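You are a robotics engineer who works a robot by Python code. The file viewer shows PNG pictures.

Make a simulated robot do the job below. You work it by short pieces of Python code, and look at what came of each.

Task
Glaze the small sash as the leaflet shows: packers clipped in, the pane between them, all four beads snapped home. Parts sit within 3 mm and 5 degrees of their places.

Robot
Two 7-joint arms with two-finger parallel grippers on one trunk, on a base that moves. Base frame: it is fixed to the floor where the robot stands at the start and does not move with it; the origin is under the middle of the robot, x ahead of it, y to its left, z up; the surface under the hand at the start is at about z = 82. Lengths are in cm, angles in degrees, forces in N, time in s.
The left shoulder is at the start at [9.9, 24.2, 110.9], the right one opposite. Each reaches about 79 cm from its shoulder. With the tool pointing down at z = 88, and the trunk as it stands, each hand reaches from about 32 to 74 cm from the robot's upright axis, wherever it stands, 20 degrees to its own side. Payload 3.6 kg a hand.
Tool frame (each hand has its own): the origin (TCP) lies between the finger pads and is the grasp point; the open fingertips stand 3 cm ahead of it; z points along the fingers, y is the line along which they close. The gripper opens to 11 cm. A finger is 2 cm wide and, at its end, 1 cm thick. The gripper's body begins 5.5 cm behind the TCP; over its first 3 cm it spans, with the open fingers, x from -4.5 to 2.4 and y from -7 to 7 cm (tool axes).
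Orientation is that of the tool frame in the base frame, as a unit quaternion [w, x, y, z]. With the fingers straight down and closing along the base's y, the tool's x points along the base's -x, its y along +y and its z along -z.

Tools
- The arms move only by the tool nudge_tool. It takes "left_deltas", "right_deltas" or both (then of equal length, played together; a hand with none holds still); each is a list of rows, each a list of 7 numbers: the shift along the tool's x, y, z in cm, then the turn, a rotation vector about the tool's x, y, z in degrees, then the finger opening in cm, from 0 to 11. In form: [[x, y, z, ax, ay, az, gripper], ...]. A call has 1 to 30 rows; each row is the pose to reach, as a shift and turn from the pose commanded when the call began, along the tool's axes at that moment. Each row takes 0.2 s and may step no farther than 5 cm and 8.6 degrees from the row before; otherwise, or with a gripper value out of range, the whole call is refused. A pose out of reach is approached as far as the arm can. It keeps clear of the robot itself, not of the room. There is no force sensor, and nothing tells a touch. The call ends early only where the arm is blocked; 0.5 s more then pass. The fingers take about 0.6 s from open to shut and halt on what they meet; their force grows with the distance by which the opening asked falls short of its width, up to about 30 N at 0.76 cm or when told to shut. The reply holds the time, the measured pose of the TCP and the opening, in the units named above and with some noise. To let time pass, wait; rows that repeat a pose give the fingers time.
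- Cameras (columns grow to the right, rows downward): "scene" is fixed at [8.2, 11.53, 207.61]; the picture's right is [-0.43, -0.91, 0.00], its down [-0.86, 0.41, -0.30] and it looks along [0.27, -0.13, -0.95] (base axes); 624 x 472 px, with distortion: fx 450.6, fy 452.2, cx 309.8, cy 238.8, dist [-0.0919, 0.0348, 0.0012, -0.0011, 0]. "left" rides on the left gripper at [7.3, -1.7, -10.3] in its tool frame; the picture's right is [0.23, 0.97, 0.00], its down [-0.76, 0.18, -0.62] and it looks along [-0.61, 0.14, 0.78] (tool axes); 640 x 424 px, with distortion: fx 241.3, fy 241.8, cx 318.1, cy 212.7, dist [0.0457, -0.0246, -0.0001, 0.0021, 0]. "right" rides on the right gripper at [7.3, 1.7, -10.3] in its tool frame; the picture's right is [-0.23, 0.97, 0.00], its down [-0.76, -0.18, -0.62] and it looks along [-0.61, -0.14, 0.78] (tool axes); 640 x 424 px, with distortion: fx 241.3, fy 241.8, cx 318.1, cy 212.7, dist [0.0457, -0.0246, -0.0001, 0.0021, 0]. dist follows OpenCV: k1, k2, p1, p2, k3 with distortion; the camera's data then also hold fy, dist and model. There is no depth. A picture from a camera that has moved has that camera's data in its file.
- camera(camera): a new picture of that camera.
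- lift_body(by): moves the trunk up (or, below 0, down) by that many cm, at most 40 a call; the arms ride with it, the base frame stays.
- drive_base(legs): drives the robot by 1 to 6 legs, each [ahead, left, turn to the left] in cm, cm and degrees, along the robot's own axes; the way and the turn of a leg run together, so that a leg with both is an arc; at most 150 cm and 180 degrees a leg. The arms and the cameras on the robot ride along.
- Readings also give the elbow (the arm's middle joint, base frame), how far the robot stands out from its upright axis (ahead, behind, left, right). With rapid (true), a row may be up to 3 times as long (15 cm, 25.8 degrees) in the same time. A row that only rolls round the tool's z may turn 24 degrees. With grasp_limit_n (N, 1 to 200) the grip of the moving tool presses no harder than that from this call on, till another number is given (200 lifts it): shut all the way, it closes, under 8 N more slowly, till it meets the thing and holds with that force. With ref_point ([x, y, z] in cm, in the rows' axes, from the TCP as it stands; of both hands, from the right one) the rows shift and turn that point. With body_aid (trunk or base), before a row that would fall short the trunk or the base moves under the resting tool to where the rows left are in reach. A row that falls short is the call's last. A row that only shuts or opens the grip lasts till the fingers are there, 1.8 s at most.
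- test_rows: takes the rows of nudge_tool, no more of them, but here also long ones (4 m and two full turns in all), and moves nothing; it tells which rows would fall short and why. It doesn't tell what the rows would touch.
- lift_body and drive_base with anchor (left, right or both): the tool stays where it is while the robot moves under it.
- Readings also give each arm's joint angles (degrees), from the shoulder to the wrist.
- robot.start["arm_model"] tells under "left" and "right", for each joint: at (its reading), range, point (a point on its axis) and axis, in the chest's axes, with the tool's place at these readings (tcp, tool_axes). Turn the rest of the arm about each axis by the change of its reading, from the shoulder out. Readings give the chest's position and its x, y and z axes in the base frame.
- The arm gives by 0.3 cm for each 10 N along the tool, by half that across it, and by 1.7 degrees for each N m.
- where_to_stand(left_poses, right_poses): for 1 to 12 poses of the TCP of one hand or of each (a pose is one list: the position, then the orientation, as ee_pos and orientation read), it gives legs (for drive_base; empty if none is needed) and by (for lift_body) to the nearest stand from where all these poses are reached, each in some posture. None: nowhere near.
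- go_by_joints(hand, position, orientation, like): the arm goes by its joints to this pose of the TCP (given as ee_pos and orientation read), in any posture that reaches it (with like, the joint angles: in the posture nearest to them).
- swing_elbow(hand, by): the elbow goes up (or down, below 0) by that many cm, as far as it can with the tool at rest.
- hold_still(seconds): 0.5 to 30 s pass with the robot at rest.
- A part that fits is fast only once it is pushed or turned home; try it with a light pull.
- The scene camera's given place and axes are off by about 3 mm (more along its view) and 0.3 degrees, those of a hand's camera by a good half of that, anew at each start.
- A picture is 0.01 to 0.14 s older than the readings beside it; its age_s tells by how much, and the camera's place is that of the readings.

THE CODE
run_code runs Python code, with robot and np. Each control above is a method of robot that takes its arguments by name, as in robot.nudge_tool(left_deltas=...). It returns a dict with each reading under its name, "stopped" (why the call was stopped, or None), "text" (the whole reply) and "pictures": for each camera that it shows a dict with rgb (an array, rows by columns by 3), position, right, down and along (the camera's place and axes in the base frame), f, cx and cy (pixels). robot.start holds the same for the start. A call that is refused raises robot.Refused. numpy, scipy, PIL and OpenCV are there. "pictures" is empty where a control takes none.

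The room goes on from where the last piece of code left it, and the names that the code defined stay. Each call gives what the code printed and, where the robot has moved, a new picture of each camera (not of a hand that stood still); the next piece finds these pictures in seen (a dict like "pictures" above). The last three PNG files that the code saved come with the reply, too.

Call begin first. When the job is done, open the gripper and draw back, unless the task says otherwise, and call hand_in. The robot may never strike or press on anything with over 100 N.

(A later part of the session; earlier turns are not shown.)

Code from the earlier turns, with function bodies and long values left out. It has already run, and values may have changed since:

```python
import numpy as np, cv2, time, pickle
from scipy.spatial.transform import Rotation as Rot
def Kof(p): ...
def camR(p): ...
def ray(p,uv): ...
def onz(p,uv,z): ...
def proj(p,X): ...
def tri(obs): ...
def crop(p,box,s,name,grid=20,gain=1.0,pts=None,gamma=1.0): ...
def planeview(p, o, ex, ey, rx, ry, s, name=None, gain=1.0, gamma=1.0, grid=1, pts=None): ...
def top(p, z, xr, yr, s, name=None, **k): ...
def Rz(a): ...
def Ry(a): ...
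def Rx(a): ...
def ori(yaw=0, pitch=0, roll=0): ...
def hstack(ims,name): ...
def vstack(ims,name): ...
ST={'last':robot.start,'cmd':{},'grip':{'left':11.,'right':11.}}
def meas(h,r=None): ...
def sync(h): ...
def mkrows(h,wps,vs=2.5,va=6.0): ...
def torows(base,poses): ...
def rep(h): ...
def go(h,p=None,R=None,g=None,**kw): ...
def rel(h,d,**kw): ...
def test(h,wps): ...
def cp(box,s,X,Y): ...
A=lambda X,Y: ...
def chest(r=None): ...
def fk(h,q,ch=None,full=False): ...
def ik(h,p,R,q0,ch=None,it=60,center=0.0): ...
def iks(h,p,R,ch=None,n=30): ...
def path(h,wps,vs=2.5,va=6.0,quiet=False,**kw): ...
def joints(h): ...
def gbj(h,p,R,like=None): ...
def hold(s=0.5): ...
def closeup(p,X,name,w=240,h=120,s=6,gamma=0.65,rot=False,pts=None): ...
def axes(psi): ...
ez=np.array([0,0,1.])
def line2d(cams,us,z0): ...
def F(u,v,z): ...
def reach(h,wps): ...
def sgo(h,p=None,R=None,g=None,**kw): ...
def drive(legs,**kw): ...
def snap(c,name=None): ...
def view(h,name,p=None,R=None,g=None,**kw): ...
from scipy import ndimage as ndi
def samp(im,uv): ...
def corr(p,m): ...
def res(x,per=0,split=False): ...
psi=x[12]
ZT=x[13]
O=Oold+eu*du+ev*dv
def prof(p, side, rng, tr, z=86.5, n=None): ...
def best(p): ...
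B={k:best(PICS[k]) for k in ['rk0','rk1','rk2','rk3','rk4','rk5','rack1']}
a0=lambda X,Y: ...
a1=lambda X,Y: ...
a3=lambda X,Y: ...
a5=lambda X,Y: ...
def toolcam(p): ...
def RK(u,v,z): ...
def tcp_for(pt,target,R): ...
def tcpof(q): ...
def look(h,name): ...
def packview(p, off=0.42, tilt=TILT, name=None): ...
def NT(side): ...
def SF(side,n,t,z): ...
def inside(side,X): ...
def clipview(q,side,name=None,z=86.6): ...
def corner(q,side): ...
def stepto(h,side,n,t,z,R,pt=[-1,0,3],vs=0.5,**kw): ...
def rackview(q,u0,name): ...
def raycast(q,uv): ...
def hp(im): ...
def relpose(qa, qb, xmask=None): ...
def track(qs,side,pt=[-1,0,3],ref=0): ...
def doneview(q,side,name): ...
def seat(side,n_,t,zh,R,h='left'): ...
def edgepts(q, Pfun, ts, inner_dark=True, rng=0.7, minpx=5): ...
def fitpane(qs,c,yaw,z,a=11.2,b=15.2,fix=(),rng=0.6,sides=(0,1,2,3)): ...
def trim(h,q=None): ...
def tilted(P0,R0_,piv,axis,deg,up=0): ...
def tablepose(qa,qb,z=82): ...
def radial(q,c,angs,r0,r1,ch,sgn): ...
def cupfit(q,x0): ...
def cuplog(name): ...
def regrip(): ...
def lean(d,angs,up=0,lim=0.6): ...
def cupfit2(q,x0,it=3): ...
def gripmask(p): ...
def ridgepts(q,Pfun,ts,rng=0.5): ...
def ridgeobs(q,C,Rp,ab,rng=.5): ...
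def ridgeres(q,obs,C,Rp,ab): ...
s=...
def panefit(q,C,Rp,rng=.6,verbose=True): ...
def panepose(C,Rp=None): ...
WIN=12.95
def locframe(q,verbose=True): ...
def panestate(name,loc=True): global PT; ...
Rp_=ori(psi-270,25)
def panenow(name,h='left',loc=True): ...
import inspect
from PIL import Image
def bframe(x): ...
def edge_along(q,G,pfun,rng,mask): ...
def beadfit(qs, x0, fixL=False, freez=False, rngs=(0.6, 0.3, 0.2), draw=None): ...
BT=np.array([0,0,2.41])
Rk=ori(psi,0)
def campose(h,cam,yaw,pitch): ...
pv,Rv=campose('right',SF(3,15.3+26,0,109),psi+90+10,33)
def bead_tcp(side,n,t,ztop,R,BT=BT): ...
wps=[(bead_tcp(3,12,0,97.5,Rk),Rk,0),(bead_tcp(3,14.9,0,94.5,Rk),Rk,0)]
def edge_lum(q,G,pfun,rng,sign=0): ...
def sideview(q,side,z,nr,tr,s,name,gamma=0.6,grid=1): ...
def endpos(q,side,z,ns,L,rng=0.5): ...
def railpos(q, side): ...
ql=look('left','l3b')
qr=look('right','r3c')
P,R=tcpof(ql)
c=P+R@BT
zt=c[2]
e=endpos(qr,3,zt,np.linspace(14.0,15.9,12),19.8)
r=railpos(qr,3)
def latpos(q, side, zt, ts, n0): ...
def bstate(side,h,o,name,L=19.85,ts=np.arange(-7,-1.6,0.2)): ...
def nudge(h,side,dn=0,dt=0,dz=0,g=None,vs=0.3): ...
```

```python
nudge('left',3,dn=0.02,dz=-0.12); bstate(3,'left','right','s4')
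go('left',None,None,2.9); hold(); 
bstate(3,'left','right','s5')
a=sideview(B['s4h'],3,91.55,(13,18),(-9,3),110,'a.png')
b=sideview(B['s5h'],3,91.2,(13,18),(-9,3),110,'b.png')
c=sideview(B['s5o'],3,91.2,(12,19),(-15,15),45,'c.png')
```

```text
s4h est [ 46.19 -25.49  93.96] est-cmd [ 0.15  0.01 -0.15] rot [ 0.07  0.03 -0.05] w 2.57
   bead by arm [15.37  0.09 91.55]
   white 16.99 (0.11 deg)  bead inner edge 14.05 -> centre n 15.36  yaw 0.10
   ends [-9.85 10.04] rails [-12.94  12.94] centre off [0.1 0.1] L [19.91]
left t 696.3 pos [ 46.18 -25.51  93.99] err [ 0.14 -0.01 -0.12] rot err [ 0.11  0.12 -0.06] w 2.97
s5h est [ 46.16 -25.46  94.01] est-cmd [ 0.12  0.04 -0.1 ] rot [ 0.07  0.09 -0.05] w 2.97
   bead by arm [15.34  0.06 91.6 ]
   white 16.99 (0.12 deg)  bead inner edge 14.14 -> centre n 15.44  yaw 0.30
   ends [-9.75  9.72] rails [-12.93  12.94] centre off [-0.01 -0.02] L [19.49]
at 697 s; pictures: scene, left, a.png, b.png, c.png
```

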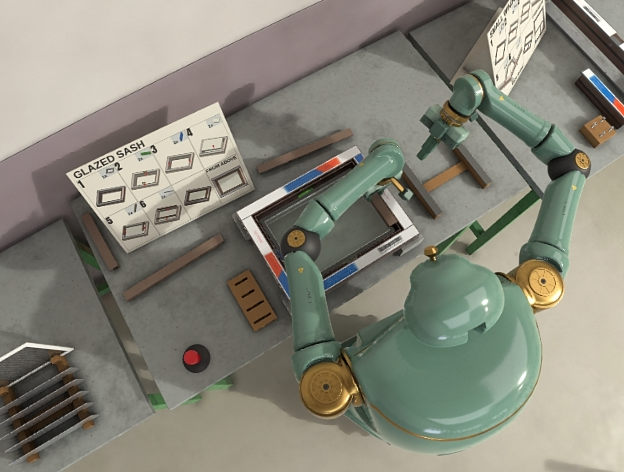

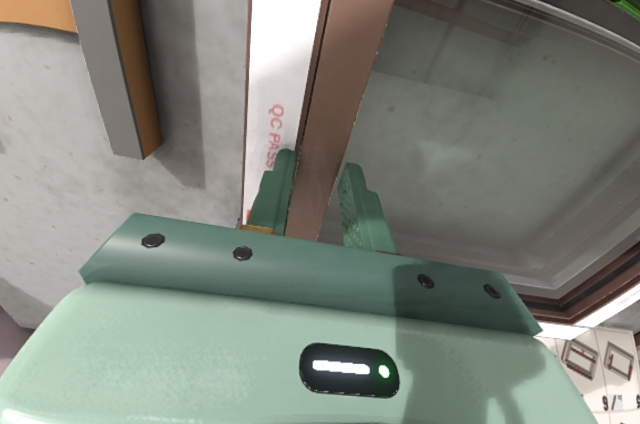

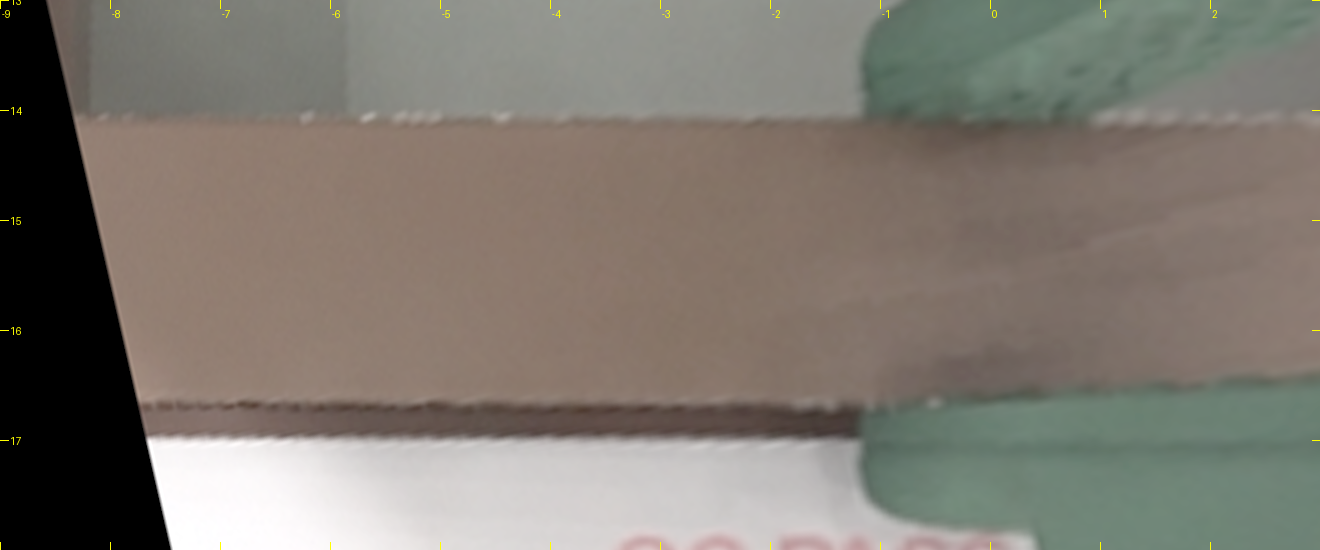

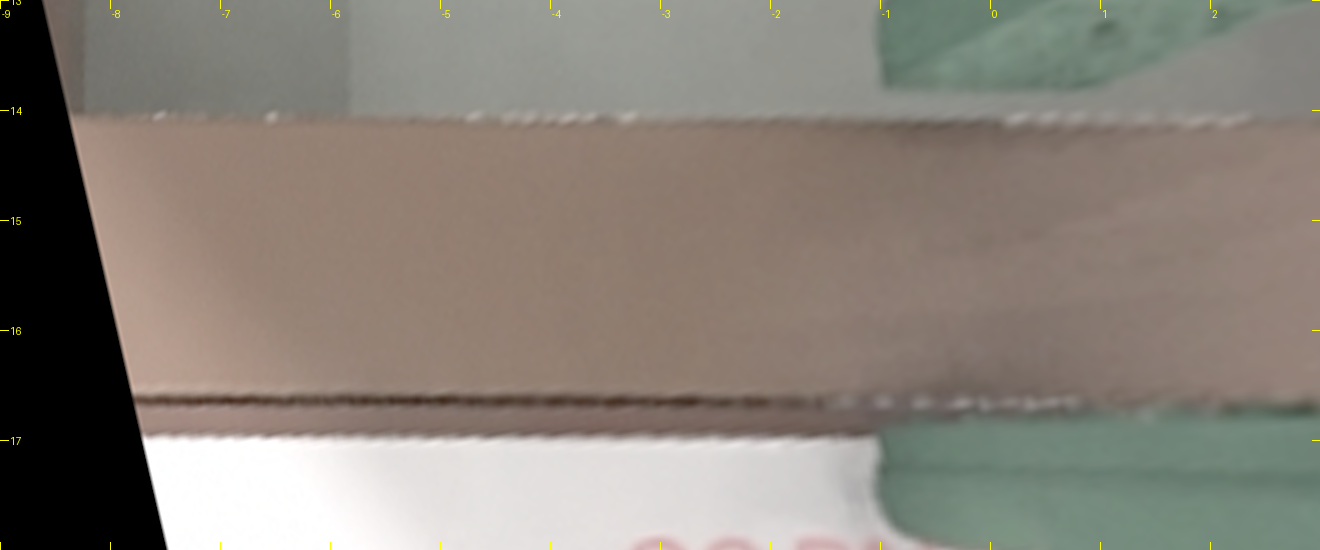

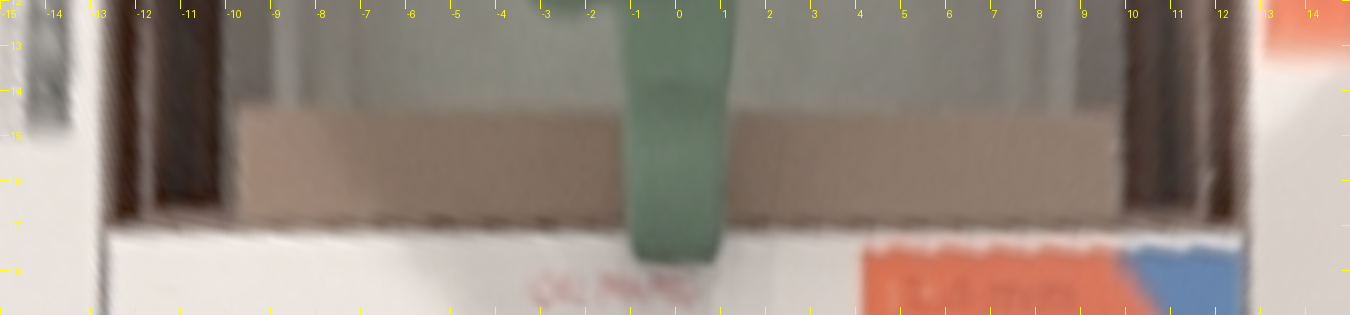

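```python
go('left',None,None,4.5,quiet=True); nudge('left',3,dz=4,vs=1.0)
sgo('left',F(0,6,102),Rk,0,quiet=True)
def beadseat(q,side,L,z0=91.0,name=None):
    # measure a seated bead: ends by chroma/luminance, inner edge
    q=locframe(q); N,T=NT(side); h=WIN+4*(side%2); nc=h-1.63
    im=q['rgb'].astype(float); G=ndi.spline_filter(im[...,0]); C=ndi.spline_filter((im[...,0]-im[...,1])/(im.sum(2)+30)*900)
    out=[]
    for Gm in (G,C):
        e=[]
        for sg in(-1,1):
            a=[edge_lum(q,Gm,lambda s:SF(side,n,sg*(L/2+s),z0),0.35,-1) for n in np.linspace(nc-1.1,nc+0.4,14)]; a=[v for v in a if v is not None]
            e.append(sg*(L/2+np.median(a)) if a else np.nan)
        out.append(e)
    ts=np.arange(-L/2+.5,L/2-.4,0.4)
    a=[(t,edge_lum(q,C,lambda s:SF(side,nc-1.305+s,t,z0),0.4,1)) for t in ts]; a=np.array([v for v in a if v[1] is not None]); k=np.polyfit(a[:,0],a[:,1],1)
    r=railpos(q,side)
    print('  ends lum',np.round(out[0],2),'chroma',np.round(out[1],2),'rails',r.round(2),'inner edge',round(nc-1.305+k[1],2),'yaw',round(np.degrees(k[0]),2),'cam',np.round(inside(side,q['position']),1))
    if name: return sideview(q,side,z0,(h-4,h+1),(-L/2-3.5,L/2+3.5),1340/(L+7),name)
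pv,Rv=campose('right',SF(3,15.3+3,0,106.5),psi+90+10,-5); print(pv)
sgo('right',pv,Rv,10.5,quiet=True); q=look('right','r3d'); beadseat(q,3,19.8,name='a.png')
Image.fromarray(q['rgb']).resize((1280,848),Image.LANCZOS).save('b.png')
```

```text
[ 46.3  -21.83  95.68]
r3d est [ 46.41 -21.66  95.72] est-cmd [0.11 0.16 0.04] rot [-0.03 -0.15  0.17] w 10.5
  loc [ 0.14 -0.07 -0.06  0.01  0.01  0.01] [(0, 21, 0.0), (2, 18, -0.0), (3, 63, -0.0)]
  ends lum [-9.78  9.92] chroma [-9.89 10.07] rails [-12.95  12.95] inner edge 13.97 yaw 0.2 cam [ 18.2  -0.  106.5]
at 704 s; pictures: scene, right, left, a.png, b.png
```

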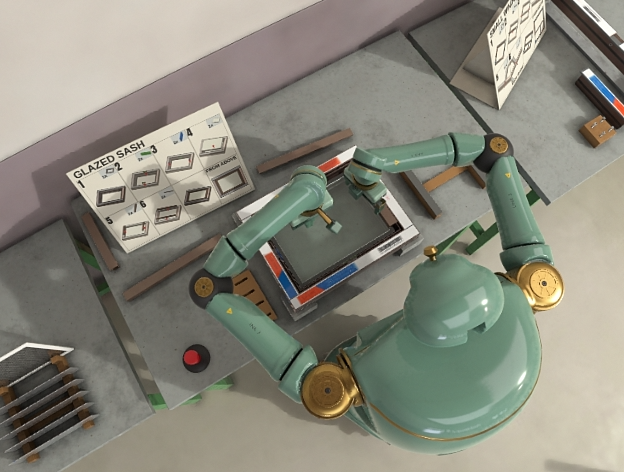

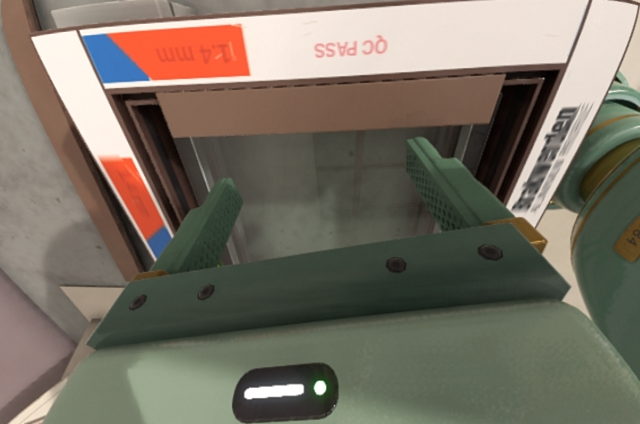

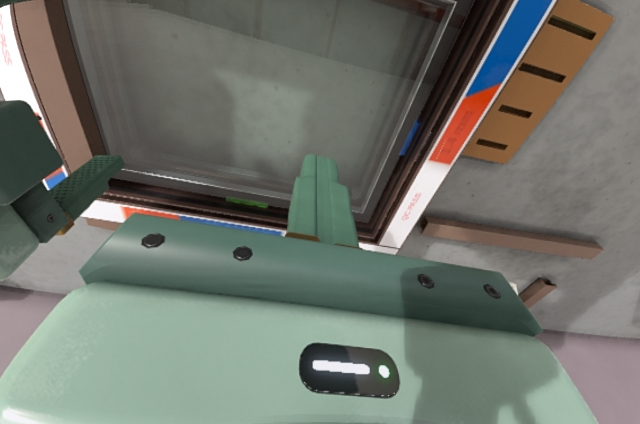

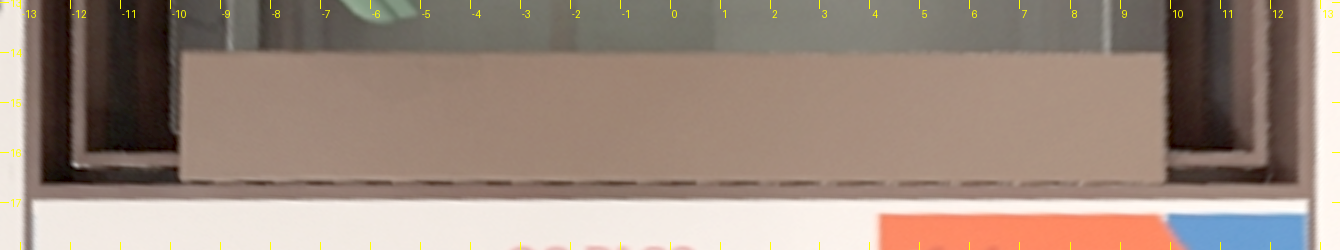

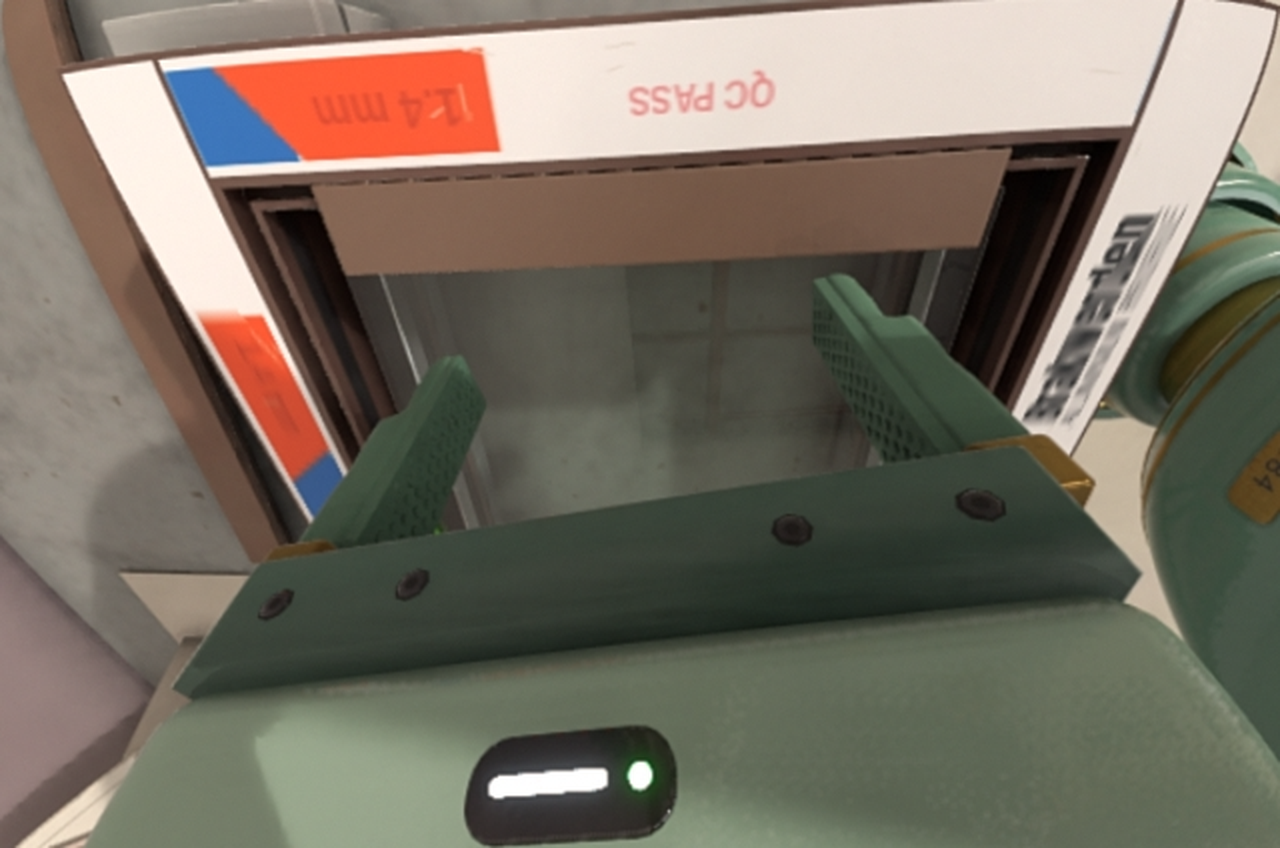

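```python
def pstate(h,side,L,name=None,z0=90.95):
    hold(); p=snap(h); q=locframe(best(p),verbose=False); P,R=tcpof(q); tip=P+R@np.array([0,0,3.]); pc,Rc=ST['cmd'][h]; tc=pc+Rc@np.array([0,0,3.]); Pm,Rm=p['read']; tm=Pm+Rm@np.array([0,0,3.])
    hh=WIN+4*(side%2); nc=hh-1.63; im=q['rgb'].astype(float); G=ndi.spline_filter(im[...,0]); C=ndi.spline_filter((im[...,0]-im[...,1])/(im.sum(2)+30)*900)
    e=[]
    for sg in(-1,1):
        a=[edge_lum(q,G,lambda s:SF(side,n,sg*(L/2+s),z0),0.35,-1) for n in np.linspace(nc-1.0,nc+0.3,14)]; a=[v for v in a if v is not None]
        e.append(sg*(L/2+np.median(a)) if a else np.nan)
    r=railpos(q,side)
    ie=[]
    for sg in(-1,1):
        a=[edge_lum(q,C,lambda s:SF(side,nc-1.305+s,sg*t,z0),0.4,1) for t in np.arange(4,9,0.25)]; a=[v for v in a if v is not None]; ie.append(nc-1.305+np.mean(np.sort(a)[3:-3]) if len(a)>7 else np.nan)
    print('cmd',np.round(inside(side,tc),2),'arm',np.round(inside(side,tm),2),'vis',np.round(inside(side,tip),2),'| ends',np.round(e,2),'off %.2f L %.2f'%(np.mean(e)-r.mean(),np.diff(e)[0]),'inner',np.round(ie,2))
    if name: B[name]=q
    return q
Rx=ori(psi+90,0)
nudge('right',3,dz=1.5,vs=1); go('right',None,None,0,quiet=True)
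sgo('right',SF(3,15.45,0,96.0),Rx,0,quiet=True,vs=1.5)
for z in (91.8,91.5,91.3,91.15):
    go('right',SF(3,15.45,0,z+3),Rx,0,quiet=True,vs=0.5); q=pstate('right',3,19.75,'p%.2f'%z)
sideview(q,3,90.95,(12,18),(-13.5,13.5),50,'a.png')
```

```text
cmd [15.45 -0.   91.8 ] arm [15.47 -0.13 91.73] vis [15.53 -0.1  91.74] | ends [-9.81  9.95] off 0.07 L 19.76 inner [13.94 14.02]
cmd [15.45 -0.   91.5 ] arm [15.47 -0.   91.59] vis [15.54 -0.06 91.49] | ends [-9.82  9.95] off 0.06 L 19.77 inner [13.96 14.02]
cmd [15.45 -0.   91.3 ] arm [15.62 -0.03 91.26] vis [15.59 -0.07 91.27] | ends [-9.83  9.95] off 0.06 L 19.78 inner [13.95 14.03]
cmd [15.45 -0.   91.15] arm [15.61 -0.01 91.16] vis [15.55 -0.05 91.16] | ends [-9.82  9.95] off 0.06 L 19.77 inner [13.95 14.02]
at 712 s; pictures: scene, right, a.png
```

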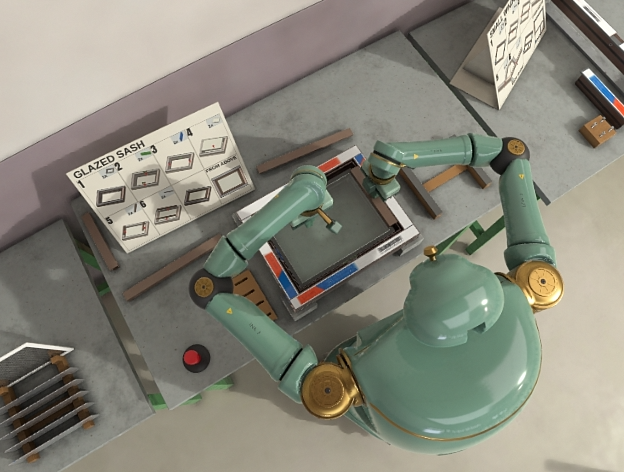

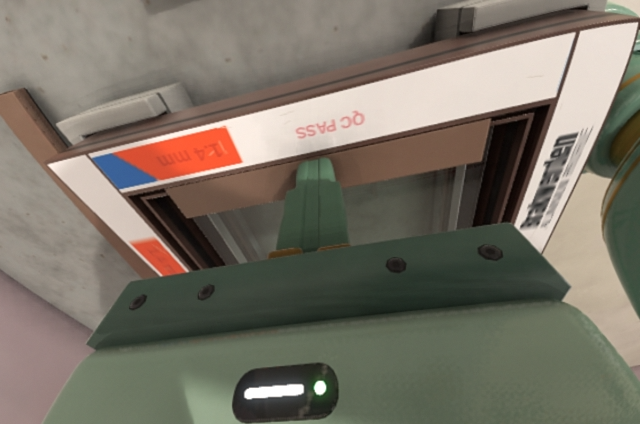

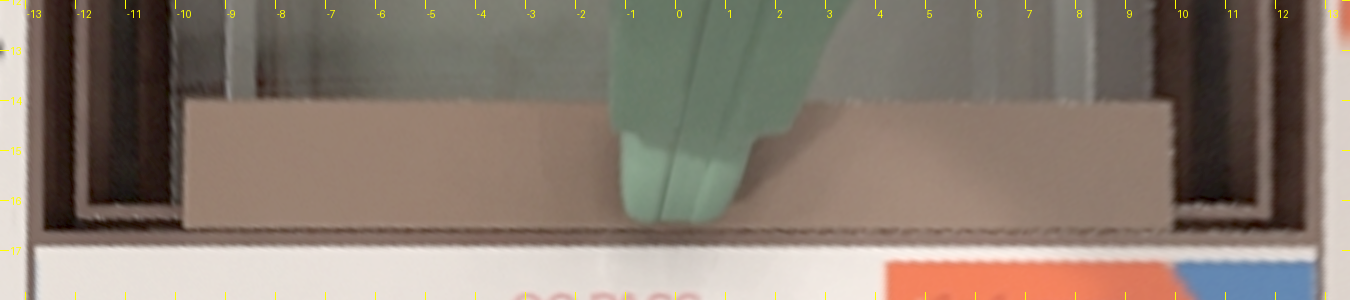

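```python
for z in (91.05,90.95,90.85):
    go('right',SF(3,15.42,0,z+3),Rx,0,quiet=True,vs=0.5); q=pstate('right',3,19.75,'p%.2f'%z)
sideview(q,3,90.95,(12,18),(-13.5,13.5),50,'a.png')
```

```text
cmd [15.42 -0.   91.05] arm [15.5  -0.13 91.  ] vis [15.5  -0.08 91.09] | ends [-9.82  9.94] off 0.06 L 19.75 inner [13.95 14.03]
cmd [15.42 -0.   90.95] arm [15.59 -0.16 90.92] vis [15.55 -0.1  90.95] | ends [-9.82  9.93] off 0.05 L 19.76 inner [13.95 14.03]
cmd [15.42 -0.   90.85] arm [15.62 -0.19 90.94] vis [15.57 -0.12 90.97] | ends [-9.9   9.92] off 0.01 L 19.81 inner [13.91 14.  ]
at 715 s; pictures: scene, a.png
```

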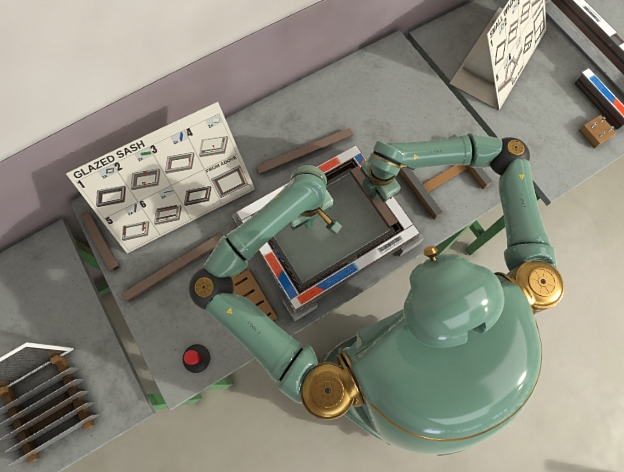

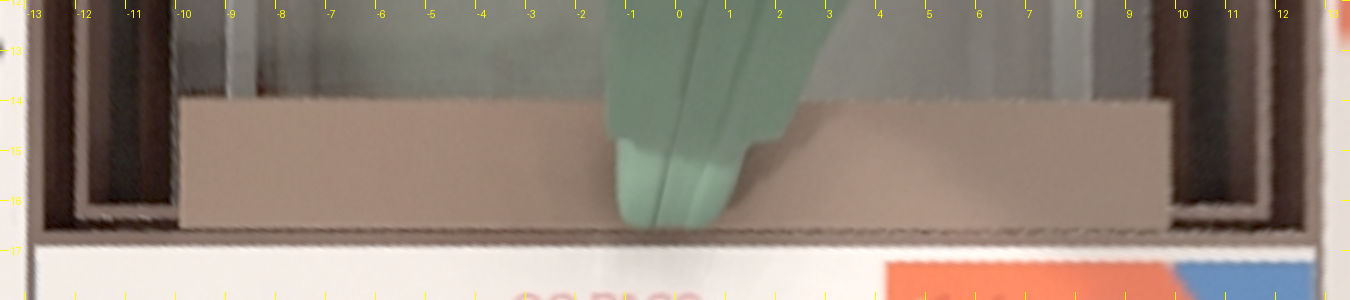

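```python
go('right',SF(3,15.42,0,91.3+3),Rx,0,quiet=True,vs=0.5); pstate('right',3,19.75)
go('right',SF(3,15.25,0.05,91.2+3),Rx,0,quiet=True,vs=0.5); pstate('right',3,19.75)
for z in (91.0,90.85,90.7,90.55,90.4,90.25,90.1):
    go('right',SF(3,15.25,0.05,z+3),Rx,0,quiet=True,vs=0.5); q=pstate('right',3,19.75,'p%.2f'%z)
sideview(q,3,90.95,(12,18),(-13.5,13.5),50,'a.png')
```

```text
cmd [15.42 -0.   91.3 ] arm [15.43 -0.11 91.3 ] vis [15.52 -0.06 91.25] | ends [-9.91  9.92] off 0.01 L 19.83 inner [13.93 13.99]
cmd [15.25  0.05 91.2 ] arm [15.41 -0.02 91.24] vis [15.37 -0.03 91.17] | ends [-9.9   9.93] off 0.02 L 19.83 inner [13.94 14.  ]
cmd [15.25  0.05 91.  ] arm [15.31  0.09 91.07] vis [15.34 -0.06 90.97] | ends [-9.89  9.94] off 0.02 L 19.83 inner [13.94 14.  ]
cmd [15.25  0.05 90.85] arm [15.32  0.1  91.07] vis [15.34 -0.05 90.97] | ends [-9.89  9.93] off 0.02 L 19.82 inner [13.93 14.01]
cmd [15.25  0.05 90.7 ] arm [15.32  0.11 91.07] vis [15.34 -0.06 90.97] | ends [-9.9   9.93] off 0.01 L 19.83 inner [13.92 14.  ]
cmd [15.25  0.05 90.55] arm [15.32  0.11 91.07] vis [15.34 -0.05 90.97] | ends [-9.89  9.93] off 0.01 L 19.82 inner [13.92 14.  ]
cmd [15.25  0.05 90.4 ] arm [15.32  0.1  91.07] vis [15.34 -0.05 90.97] | ends [-9.89  9.93] off 0.01 L 19.83 inner [13.93 14.01]
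cmd [15.25  0.05 90.25] arm [15.32  0.1  91.07] vis [15.34 -0.05 90.97] | ends [-9.89  9.94] off 0.02 L 19.83 inner [13.94 14.  ]
cmd [15.25  0.05 90.1 ] arm [15.33  0.1  91.07] vis [15.34 -0.06 90.97] | ends [-9.9   9.93] off 0.02 L 19.83 inner [13.93 14.  ]
at 723 s; pictures: scene, a.png
```

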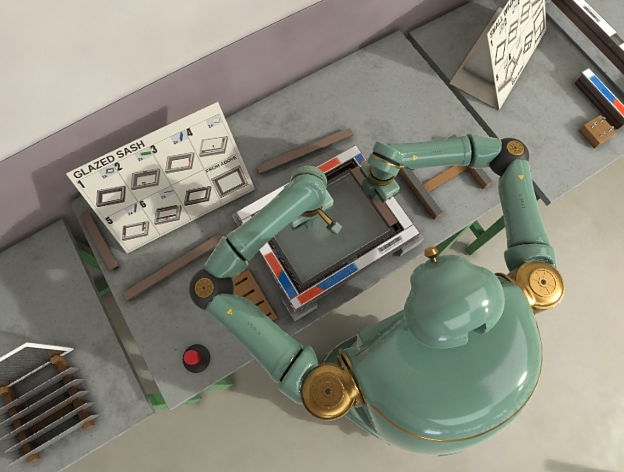

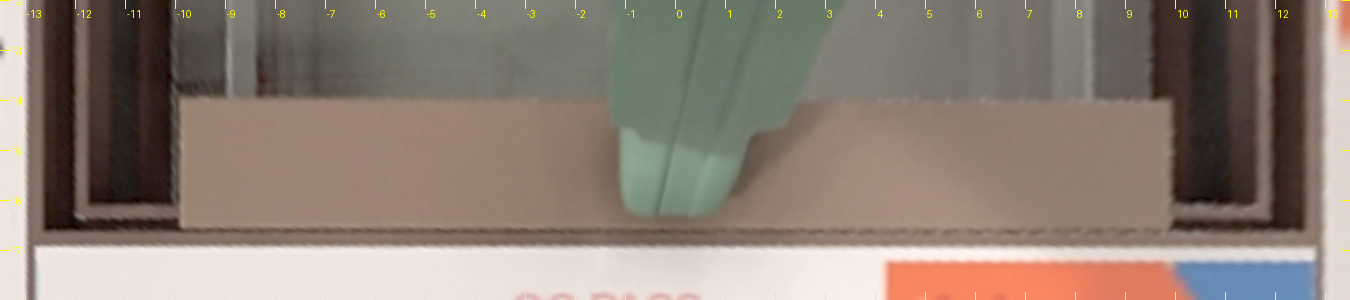

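```python
go('right',SF(3,15.25,0.05,91.6+3),Rx,0,quiet=True,vs=0.5); pstate('right',3,19.75)
go('right',SF(3,13.25,0.05,91.5+3),Rx,0,quiet=True,vs=0.7); pstate('right',3,19.75)
for z in (91.1,90.95,90.85,90.78):
    go('right',SF(3,13.25,0.05,z+3),Rx,0,quiet=True,vs=0.5); q=pstate('right',3,19.75,'p%.2f'%z)
sideview(q,3,90.95,(12,18),(-13.5,13.5),50,'a.png')
go('right',SF(3,13.25,0.05,91.6+3),Rx,0,quiet=True,vs=0.5); pstate('right',3,19.75)
```

```text
cmd [15.25  0.05 91.6 ] arm [15.26  0.14 91.57] vis [15.36  0.06 91.55] | ends [-9.9   9.92] off 0.01 L 19.81 inner [13.93 13.98]
cmd [13.25  0.05 91.5 ] arm [13.28  0.   91.29] vis [13.36  0.   91.38] | ends [-9.9   9.92] off 0.01 L 19.82 inner [13.93 13.97]
cmd [13.25  0.05 91.1 ] arm [13.37 -0.03 91.08] vis [13.31 -0.03 91.03] | ends [-9.9   9.92] off 0.01 L 19.82 inner [13.94 13.97]
cmd [13.25  0.05 90.95] arm [13.19  0.22 90.99] vis [13.32  0.02 90.98] | ends [-9.9   9.92] off 0.01 L 19.82 inner [13.94 13.97]
cmd [13.25  0.05 90.85] arm [13.19  0.17 90.98] vis [13.33 -0.01 90.97] | ends [-9.89  9.93] off 0.02 L 19.82 inner [13.93 13.97]
cmd [13.25  0.05 90.78] arm [13.19  0.17 90.98] vis [13.33 -0.01 90.97] | ends [-9.89  9.93] off 0.02 L 19.82 inner [13.94 13.96]
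cmd [13.25  0.05 91.6 ] arm [13.32  0.1  91.48] vis [13.33 -0.01 91.57] | ends [-9.9   9.93] off 0.01 L 19.83 inner [13.92 13.96]
at 731 s; pictures: scene, right, a.png
```

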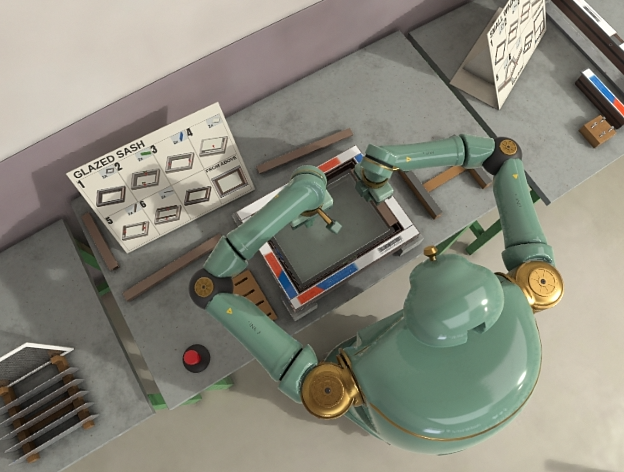

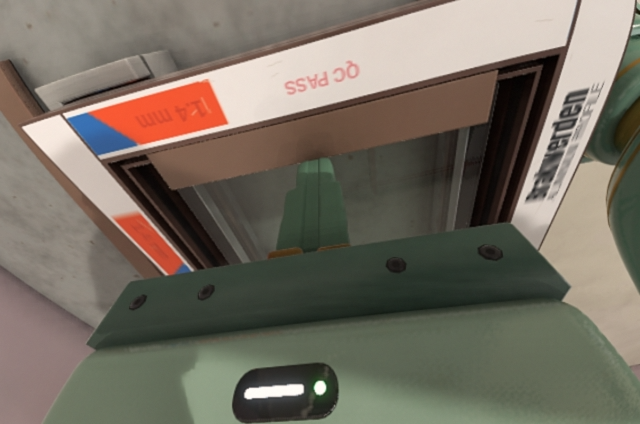

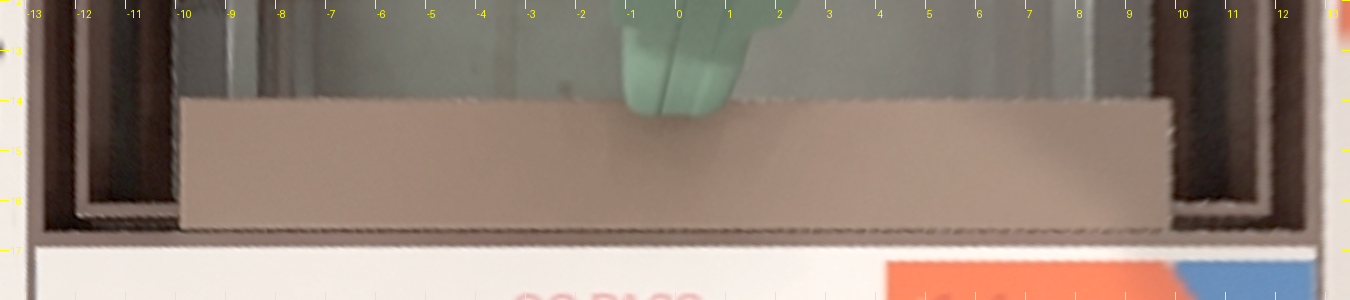

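```python
go('right',SF(3,15,0,100),Rx,0,quiet=True,vs=1.5)
sgo('right',F(-3,-24,102),ori(psi+90,0),0,quiet=True)
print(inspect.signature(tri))
def tri2(obs):
    A=np.zeros((3,3));b=np.zeros(3)
    for q,uv in obs:
        d=ray(q,np.array([uv],float))[0];d/=np.linalg.norm(d);M=np.eye(3)-np.outer(d,d);A+=M;b+=M@q['position']
    X=np.linalg.solve(A,b);return X,[np.round(proj(q,X)[0]-uv,1) for q,uv in obs]
print(tri2([(B['bA3'],(542,162)),(B['bA4'],(543,207)),(B['bA5'],(586,166))]))
s=snap('scene','sc2')
Image.fromarray(s['rgb'][140:472,0:260]).resize((1040,1328),Image.LANCZOS).save('a.png')
print(onz(s,[[83,217],[90,213],[110,270],[118,266]],84), onz(s,[[127,252]],82), onz(s,[[66,173]],107), onz(s,[[26,343],[73,348],[0,356]],95))
```

```text
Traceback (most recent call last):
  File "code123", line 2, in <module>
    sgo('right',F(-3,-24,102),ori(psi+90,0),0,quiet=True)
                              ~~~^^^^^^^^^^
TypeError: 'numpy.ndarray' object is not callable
at 733 s; pictures: scene, right
```

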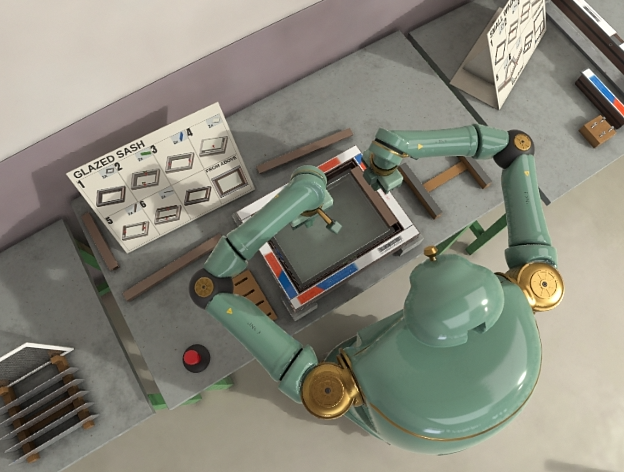

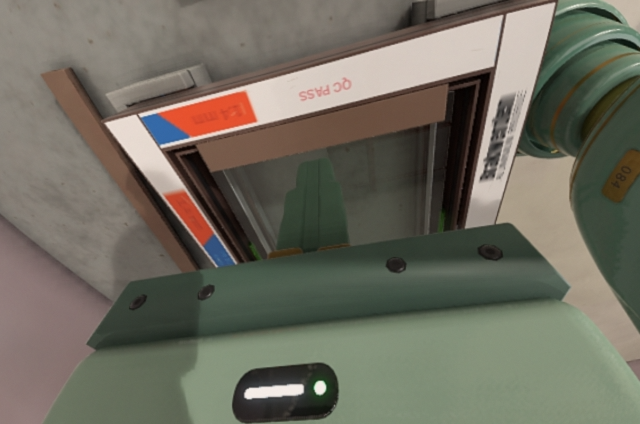

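```python
import re,os
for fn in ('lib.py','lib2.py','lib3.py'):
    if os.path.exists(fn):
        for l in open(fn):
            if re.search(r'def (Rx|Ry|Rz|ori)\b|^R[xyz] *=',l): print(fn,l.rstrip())
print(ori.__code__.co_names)
RX90=Rx.copy()
def Rx(a): return Rot.from_euler('x',a,degrees=True).as_matrix()
print(np.abs(ori(psi+90,0)-RX90).max(), np.abs(ori(psi-270,25)-Rp_).max())
```

```text
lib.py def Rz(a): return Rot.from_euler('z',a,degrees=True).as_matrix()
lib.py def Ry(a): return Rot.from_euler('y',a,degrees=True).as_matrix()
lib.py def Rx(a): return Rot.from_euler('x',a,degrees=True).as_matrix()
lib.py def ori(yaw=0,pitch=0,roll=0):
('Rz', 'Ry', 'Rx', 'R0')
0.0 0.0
at 733 s; pictures: none, as the robot has not moved
```

```python
sgo('right',F(-3,-24,102),ori(psi+90,0),0,quiet=True)
def tri2(obs):
    A=np.zeros((3,3));b=np.zeros(3)
    for q,uv in obs:
        d=ray(q,np.array([uv],float))[0];d/=np.linalg.norm(d);M=np.eye(3)-np.outer(d,d);A+=M;b+=M@q['position']
    X=np.linalg.solve(A,b);return X,[np.round(proj(q,X)[0]-uv,1) for q,uv in obs]
print(tri2([(B['bA3'],(542,162)),(B['bA4'],(543,207)),(B['bA5'],(586,166))]))
s=snap('scene','sc2')
Image.fromarray(s['rgb'][140:472,0:260]).resize((1040,1328),Image.LANCZOS).save('a.png')
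print(onz(s,[[83,217],[90,213],[110,270],[118,266]],84), onz(s,[[127,252]],82), onz(s,[[66,173]],107), onz(s,[[26,343],[73,348],[0,356]],95))
print(ST['last']['text'])
```

```text
(array([45.44, 71.38, 75.73]), [array([1.1, 0.2]), array([-1. ,  0.3]), array([-0.5, -0.7])])
[[78.36 53.3  84.  ]
 [78.66 50.98 84.  ]
 [59.29 50.65 84.  ]
 [59.43 48.15 84.  ]] [63.15 44.97 82.  ] [ 78.71  46.27 107.  ] [[45.9  72.88 95.  ]
 [39.66 62.   95.  ]
 [45.58 79.97 95.  ]]
time_s: 733.8
left_ee_pos: [43.49, -4.09, 101.94]
left_orientation: [-0.002, -0.056, 0.998, 0.0]
left_width: 0.03
left_joint angles: [100.2, 30.1, -78.5, 105.6, 137.8, -126.2, 127.0]
left_elbow: [34.18, 22.31, 115.23]
right_ee_pos: [44.12, -34.42, 101.86]
right_orientation: [0.0, 0.747, -0.665, -0.002]
right_width: 0.01
right_joint angles: [109.0, 45.3, -89.6, 109.7, -120.4, 115.3, 109.6]
right_elbow: [28.88, -59.09, 118.43]
right joints allow a turn about the tool's z of: [90.0, -280.0]
trunk travel left (down, up): [-26.4, 49.9]
robot x, y, heading: [-2.89, -14.45, -0.0]
stands out: [53.0, 32.2, 43.8, 50.6]
chest position: [3.52, -14.6, 115.2]
chest axes: [[0.9834, -0.0033, -0.1816], [0.0034, 1.0, 0.0001], [0.1816, -0.0008, 0.9834]]
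at 734 s; pictures: scene, right, a.png
```

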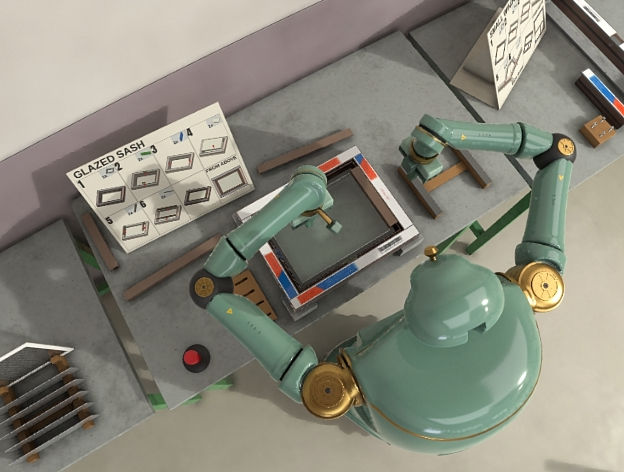

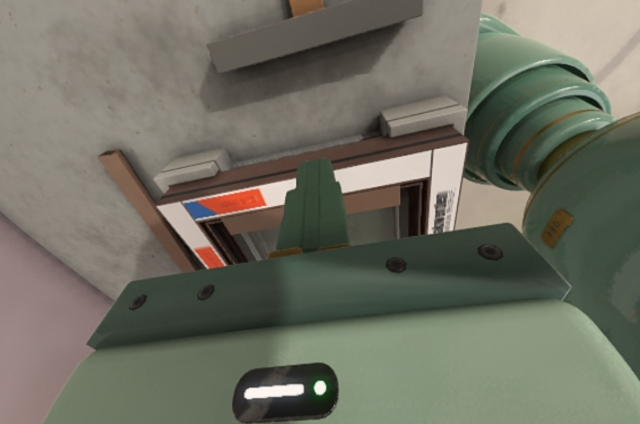

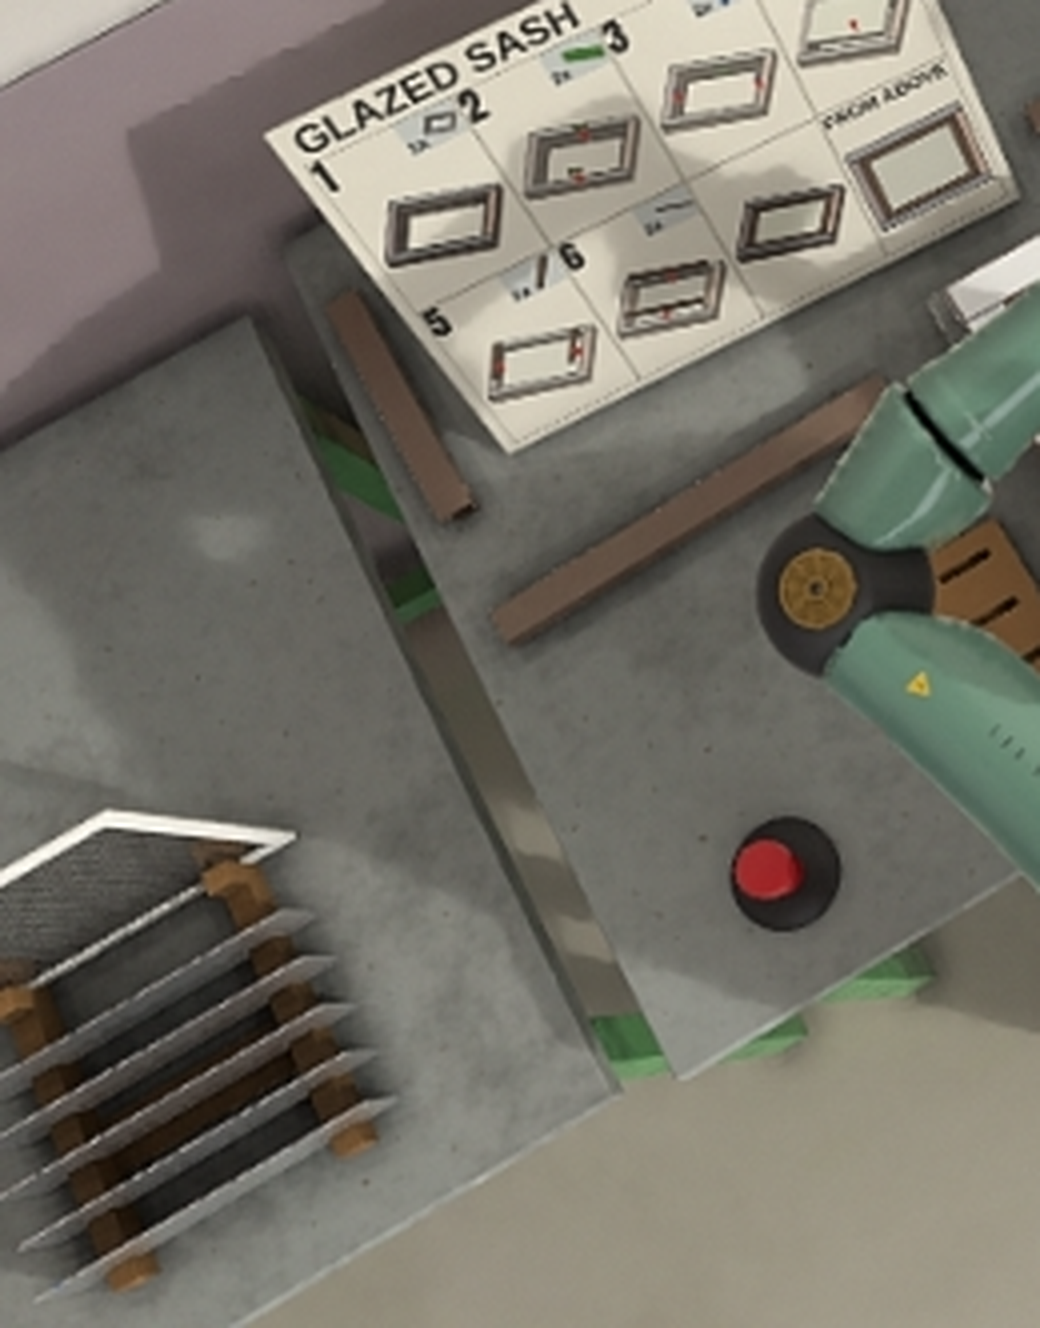

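```python
drive([[0,38,0]])
wps=[(np.array([50,47,99.]),ori(8,10),9),(np.array([57,50,93.]),ori(8,12),9)]
if reach('left',wps+[(np.array([62,49.8,86.4]),ori(8,0),4.5)]): path('left',wps,vs=2.0)
q=look('left','bB1'); print(joints('left'), ST['last']['left_elbow'])
Image.fromarray(q['rgb']).resize((1280,848),Image.LANCZOS).save('b.png')
```

```text
stopped None base [-2.95, 22.95, -0.2]
left t 740.1 pos [56.96 49.81 93.14] err [-0.04 -0.19  0.14] rot err [ 0.1  -0.19 -0.03] w 8.99
bB1 est [56.94 49.82 93.09] est-cmd [-0.06 -0.18  0.09] rot [ 0.13 -0.14 -0.08] w 8.99
[  78.6   40.9  -62.5   87.4  101.4 -114.6   85.5] [29.96, 65.61, 106.62]
at 741 s; pictures: scene, right, left, b.png
```

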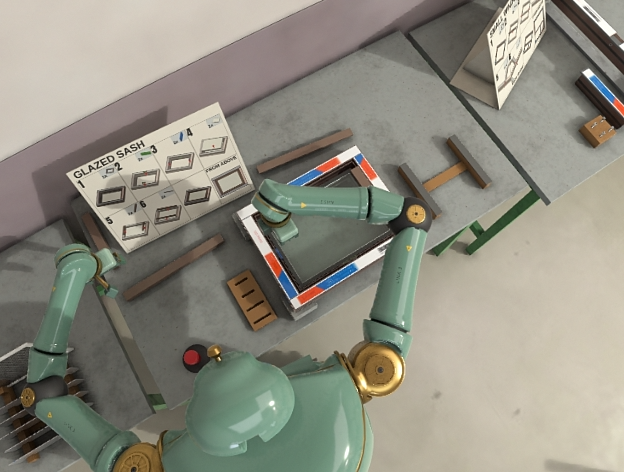

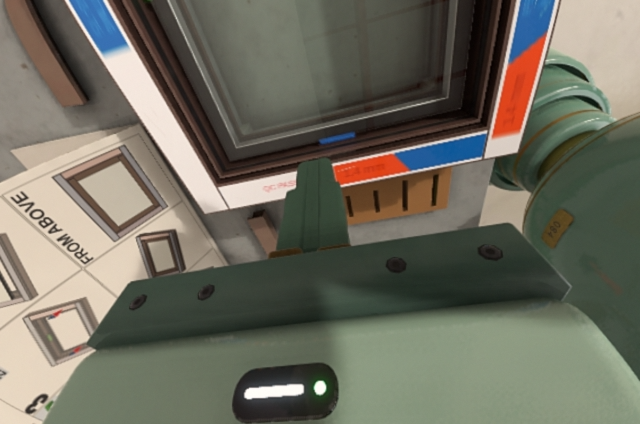

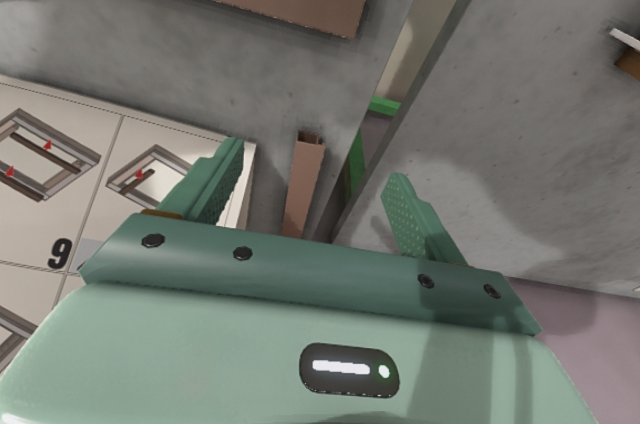

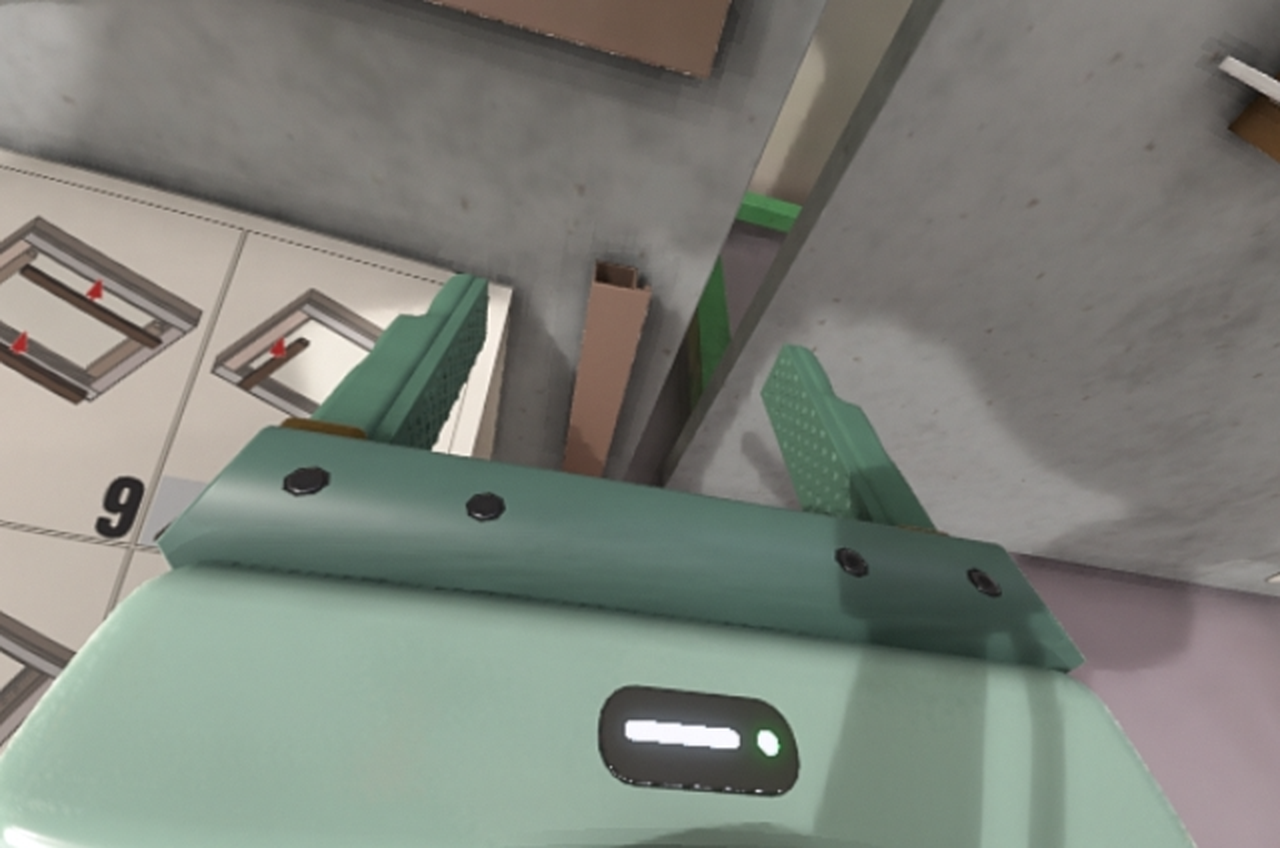

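```python
q=B['bB1']
E=onz(q,[[296.5,141],[326,146],[283,234],[302,237]],84); print(E, 'leaflet corner',onz(q,[[256,144]],82))
e0=(E[0]+E[1])/2; d=(E[2]+E[3])/2-e0; d/=np.linalg.norm(d); c0=e0+d*9.9
xB=beadfit([q],[c0[0],c0[1],84,90+np.degrees(np.arctan2(d[1],d[0])),19.8],fixL=True,rngs=(0.4,0.25))
c,M,T=bframe(xB); print(c,M,T)
gB=c+T*7.3   # T points toward -x here
print('grip point',gB)
RB=ori(xB[3]-90,5); pB=gB-RB@np.array([0,0,2.0])
print(pB,reach('left',[(pB+[-1,0,3],RB,5),(pB,RB,4.5)]))
nL=np.array([-0.85,-0.06,0.52]); pL=np.array([72.7,28.3,98.3])
for pt in ([-4.5,-7,-5.5],[-4.5,-7,-8.5],[-5.5,-8,-12],[-1,-4,3],[-1,-5,0]):
    X=pB+RB@np.array(pt); print(pt,X,'dist to leaflet plane',round((X-pL)@nL,1))
```

```text
[[60.26 48.73 84.  ]
 [59.76 51.26 84.  ]
 [74.55 51.17 84.  ]
 [74.19 53.69 84.  ]] leaflet corner [63.48 45.38 82.  ]
bead [69.77 51.65 84.   99.65 19.8 ] []
[69.77 51.65 84.  ] [-0.17  0.99  0.  ] [-0.99 -0.17  0.  ]
grip point [62.57 50.43 84.  ]
[62.4  50.4  85.99] True
[-4.5, -7, -5.5] [67.52 44.17 91.86] dist to leaflet plane 0.1
[-4.5, -7, -8.5] [67.27 44.13 94.85] dist to leaflet plane 1.9
[-5.5, -8, -12] [68.11 43.26 98.43] dist to leaflet plane 3.1
[-1, -4, 3] [64.31 46.67 83.09] dist to leaflet plane -1.9
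[-1, -5, 0] [64.22 45.64 86.08] dist to leaflet plane -0.2
at 741 s; pictures: scene
```

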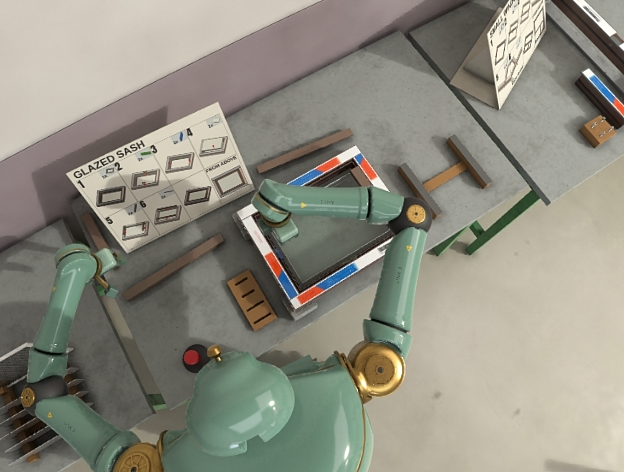

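```python
gB=c+T*7.8
RB=ori(xB[3]-90,25); pB=gB+[0,0,-0.3]-RB@np.array([0,0,2.5])
for pt in ([-4.5,-7,-5.5],[-4.5,-7,-8.5],[-1,-3.3,3],[-1,-4.5,0]):
    X=pB+RB@np.array(pt); print(pt,X,'dist to leaflet plane',round((X-pL)@nL,1))
wps=[(pB+[-1.5,0,3],RB,4.8),(pB+[0,0,1.6],RB,4.5)]
if reach('left',wps+[(pB,RB,4.5)]): path('left',wps,vs=1.2,va=4)
q=look('left','bB2'); print(joints('left'), ST['last']['left_elbow'])
Image.fromarray(q['rgb']).resize((1280,848),Image.LANCZOS).save('b.png')
```

```text
[-4.5, -7, -5.5] [63.94 43.56 92.85] dist to leaflet plane 3.7
[-4.5, -7, -8.5] [62.69 43.35 95.57] dist to leaflet plane 6.2
[-1, -3.3, 3] [63.74 47.28 83.67] dist to leaflet plane -1.1
[-1, -4.5, 0] [62.69 45.88 86.39] dist to leaflet plane 1.3
left t 742.2 pos [61.24 49.97 87.54] err [ 0.2  -0.2  -0.03] rot err [-0.22 -0.3  -0.06] w 4.48
bB2 est [61.19 49.97 87.58] est-cmd [ 0.15 -0.2   0.01] rot [-0.27 -0.18 -0.03] w 4.48
[ 70.3  38.3 -61.   83.8  75.6 -94.5  77.4] [28.78, 64.67, 102.81]
at 743 s; pictures: scene, left, b.png
```

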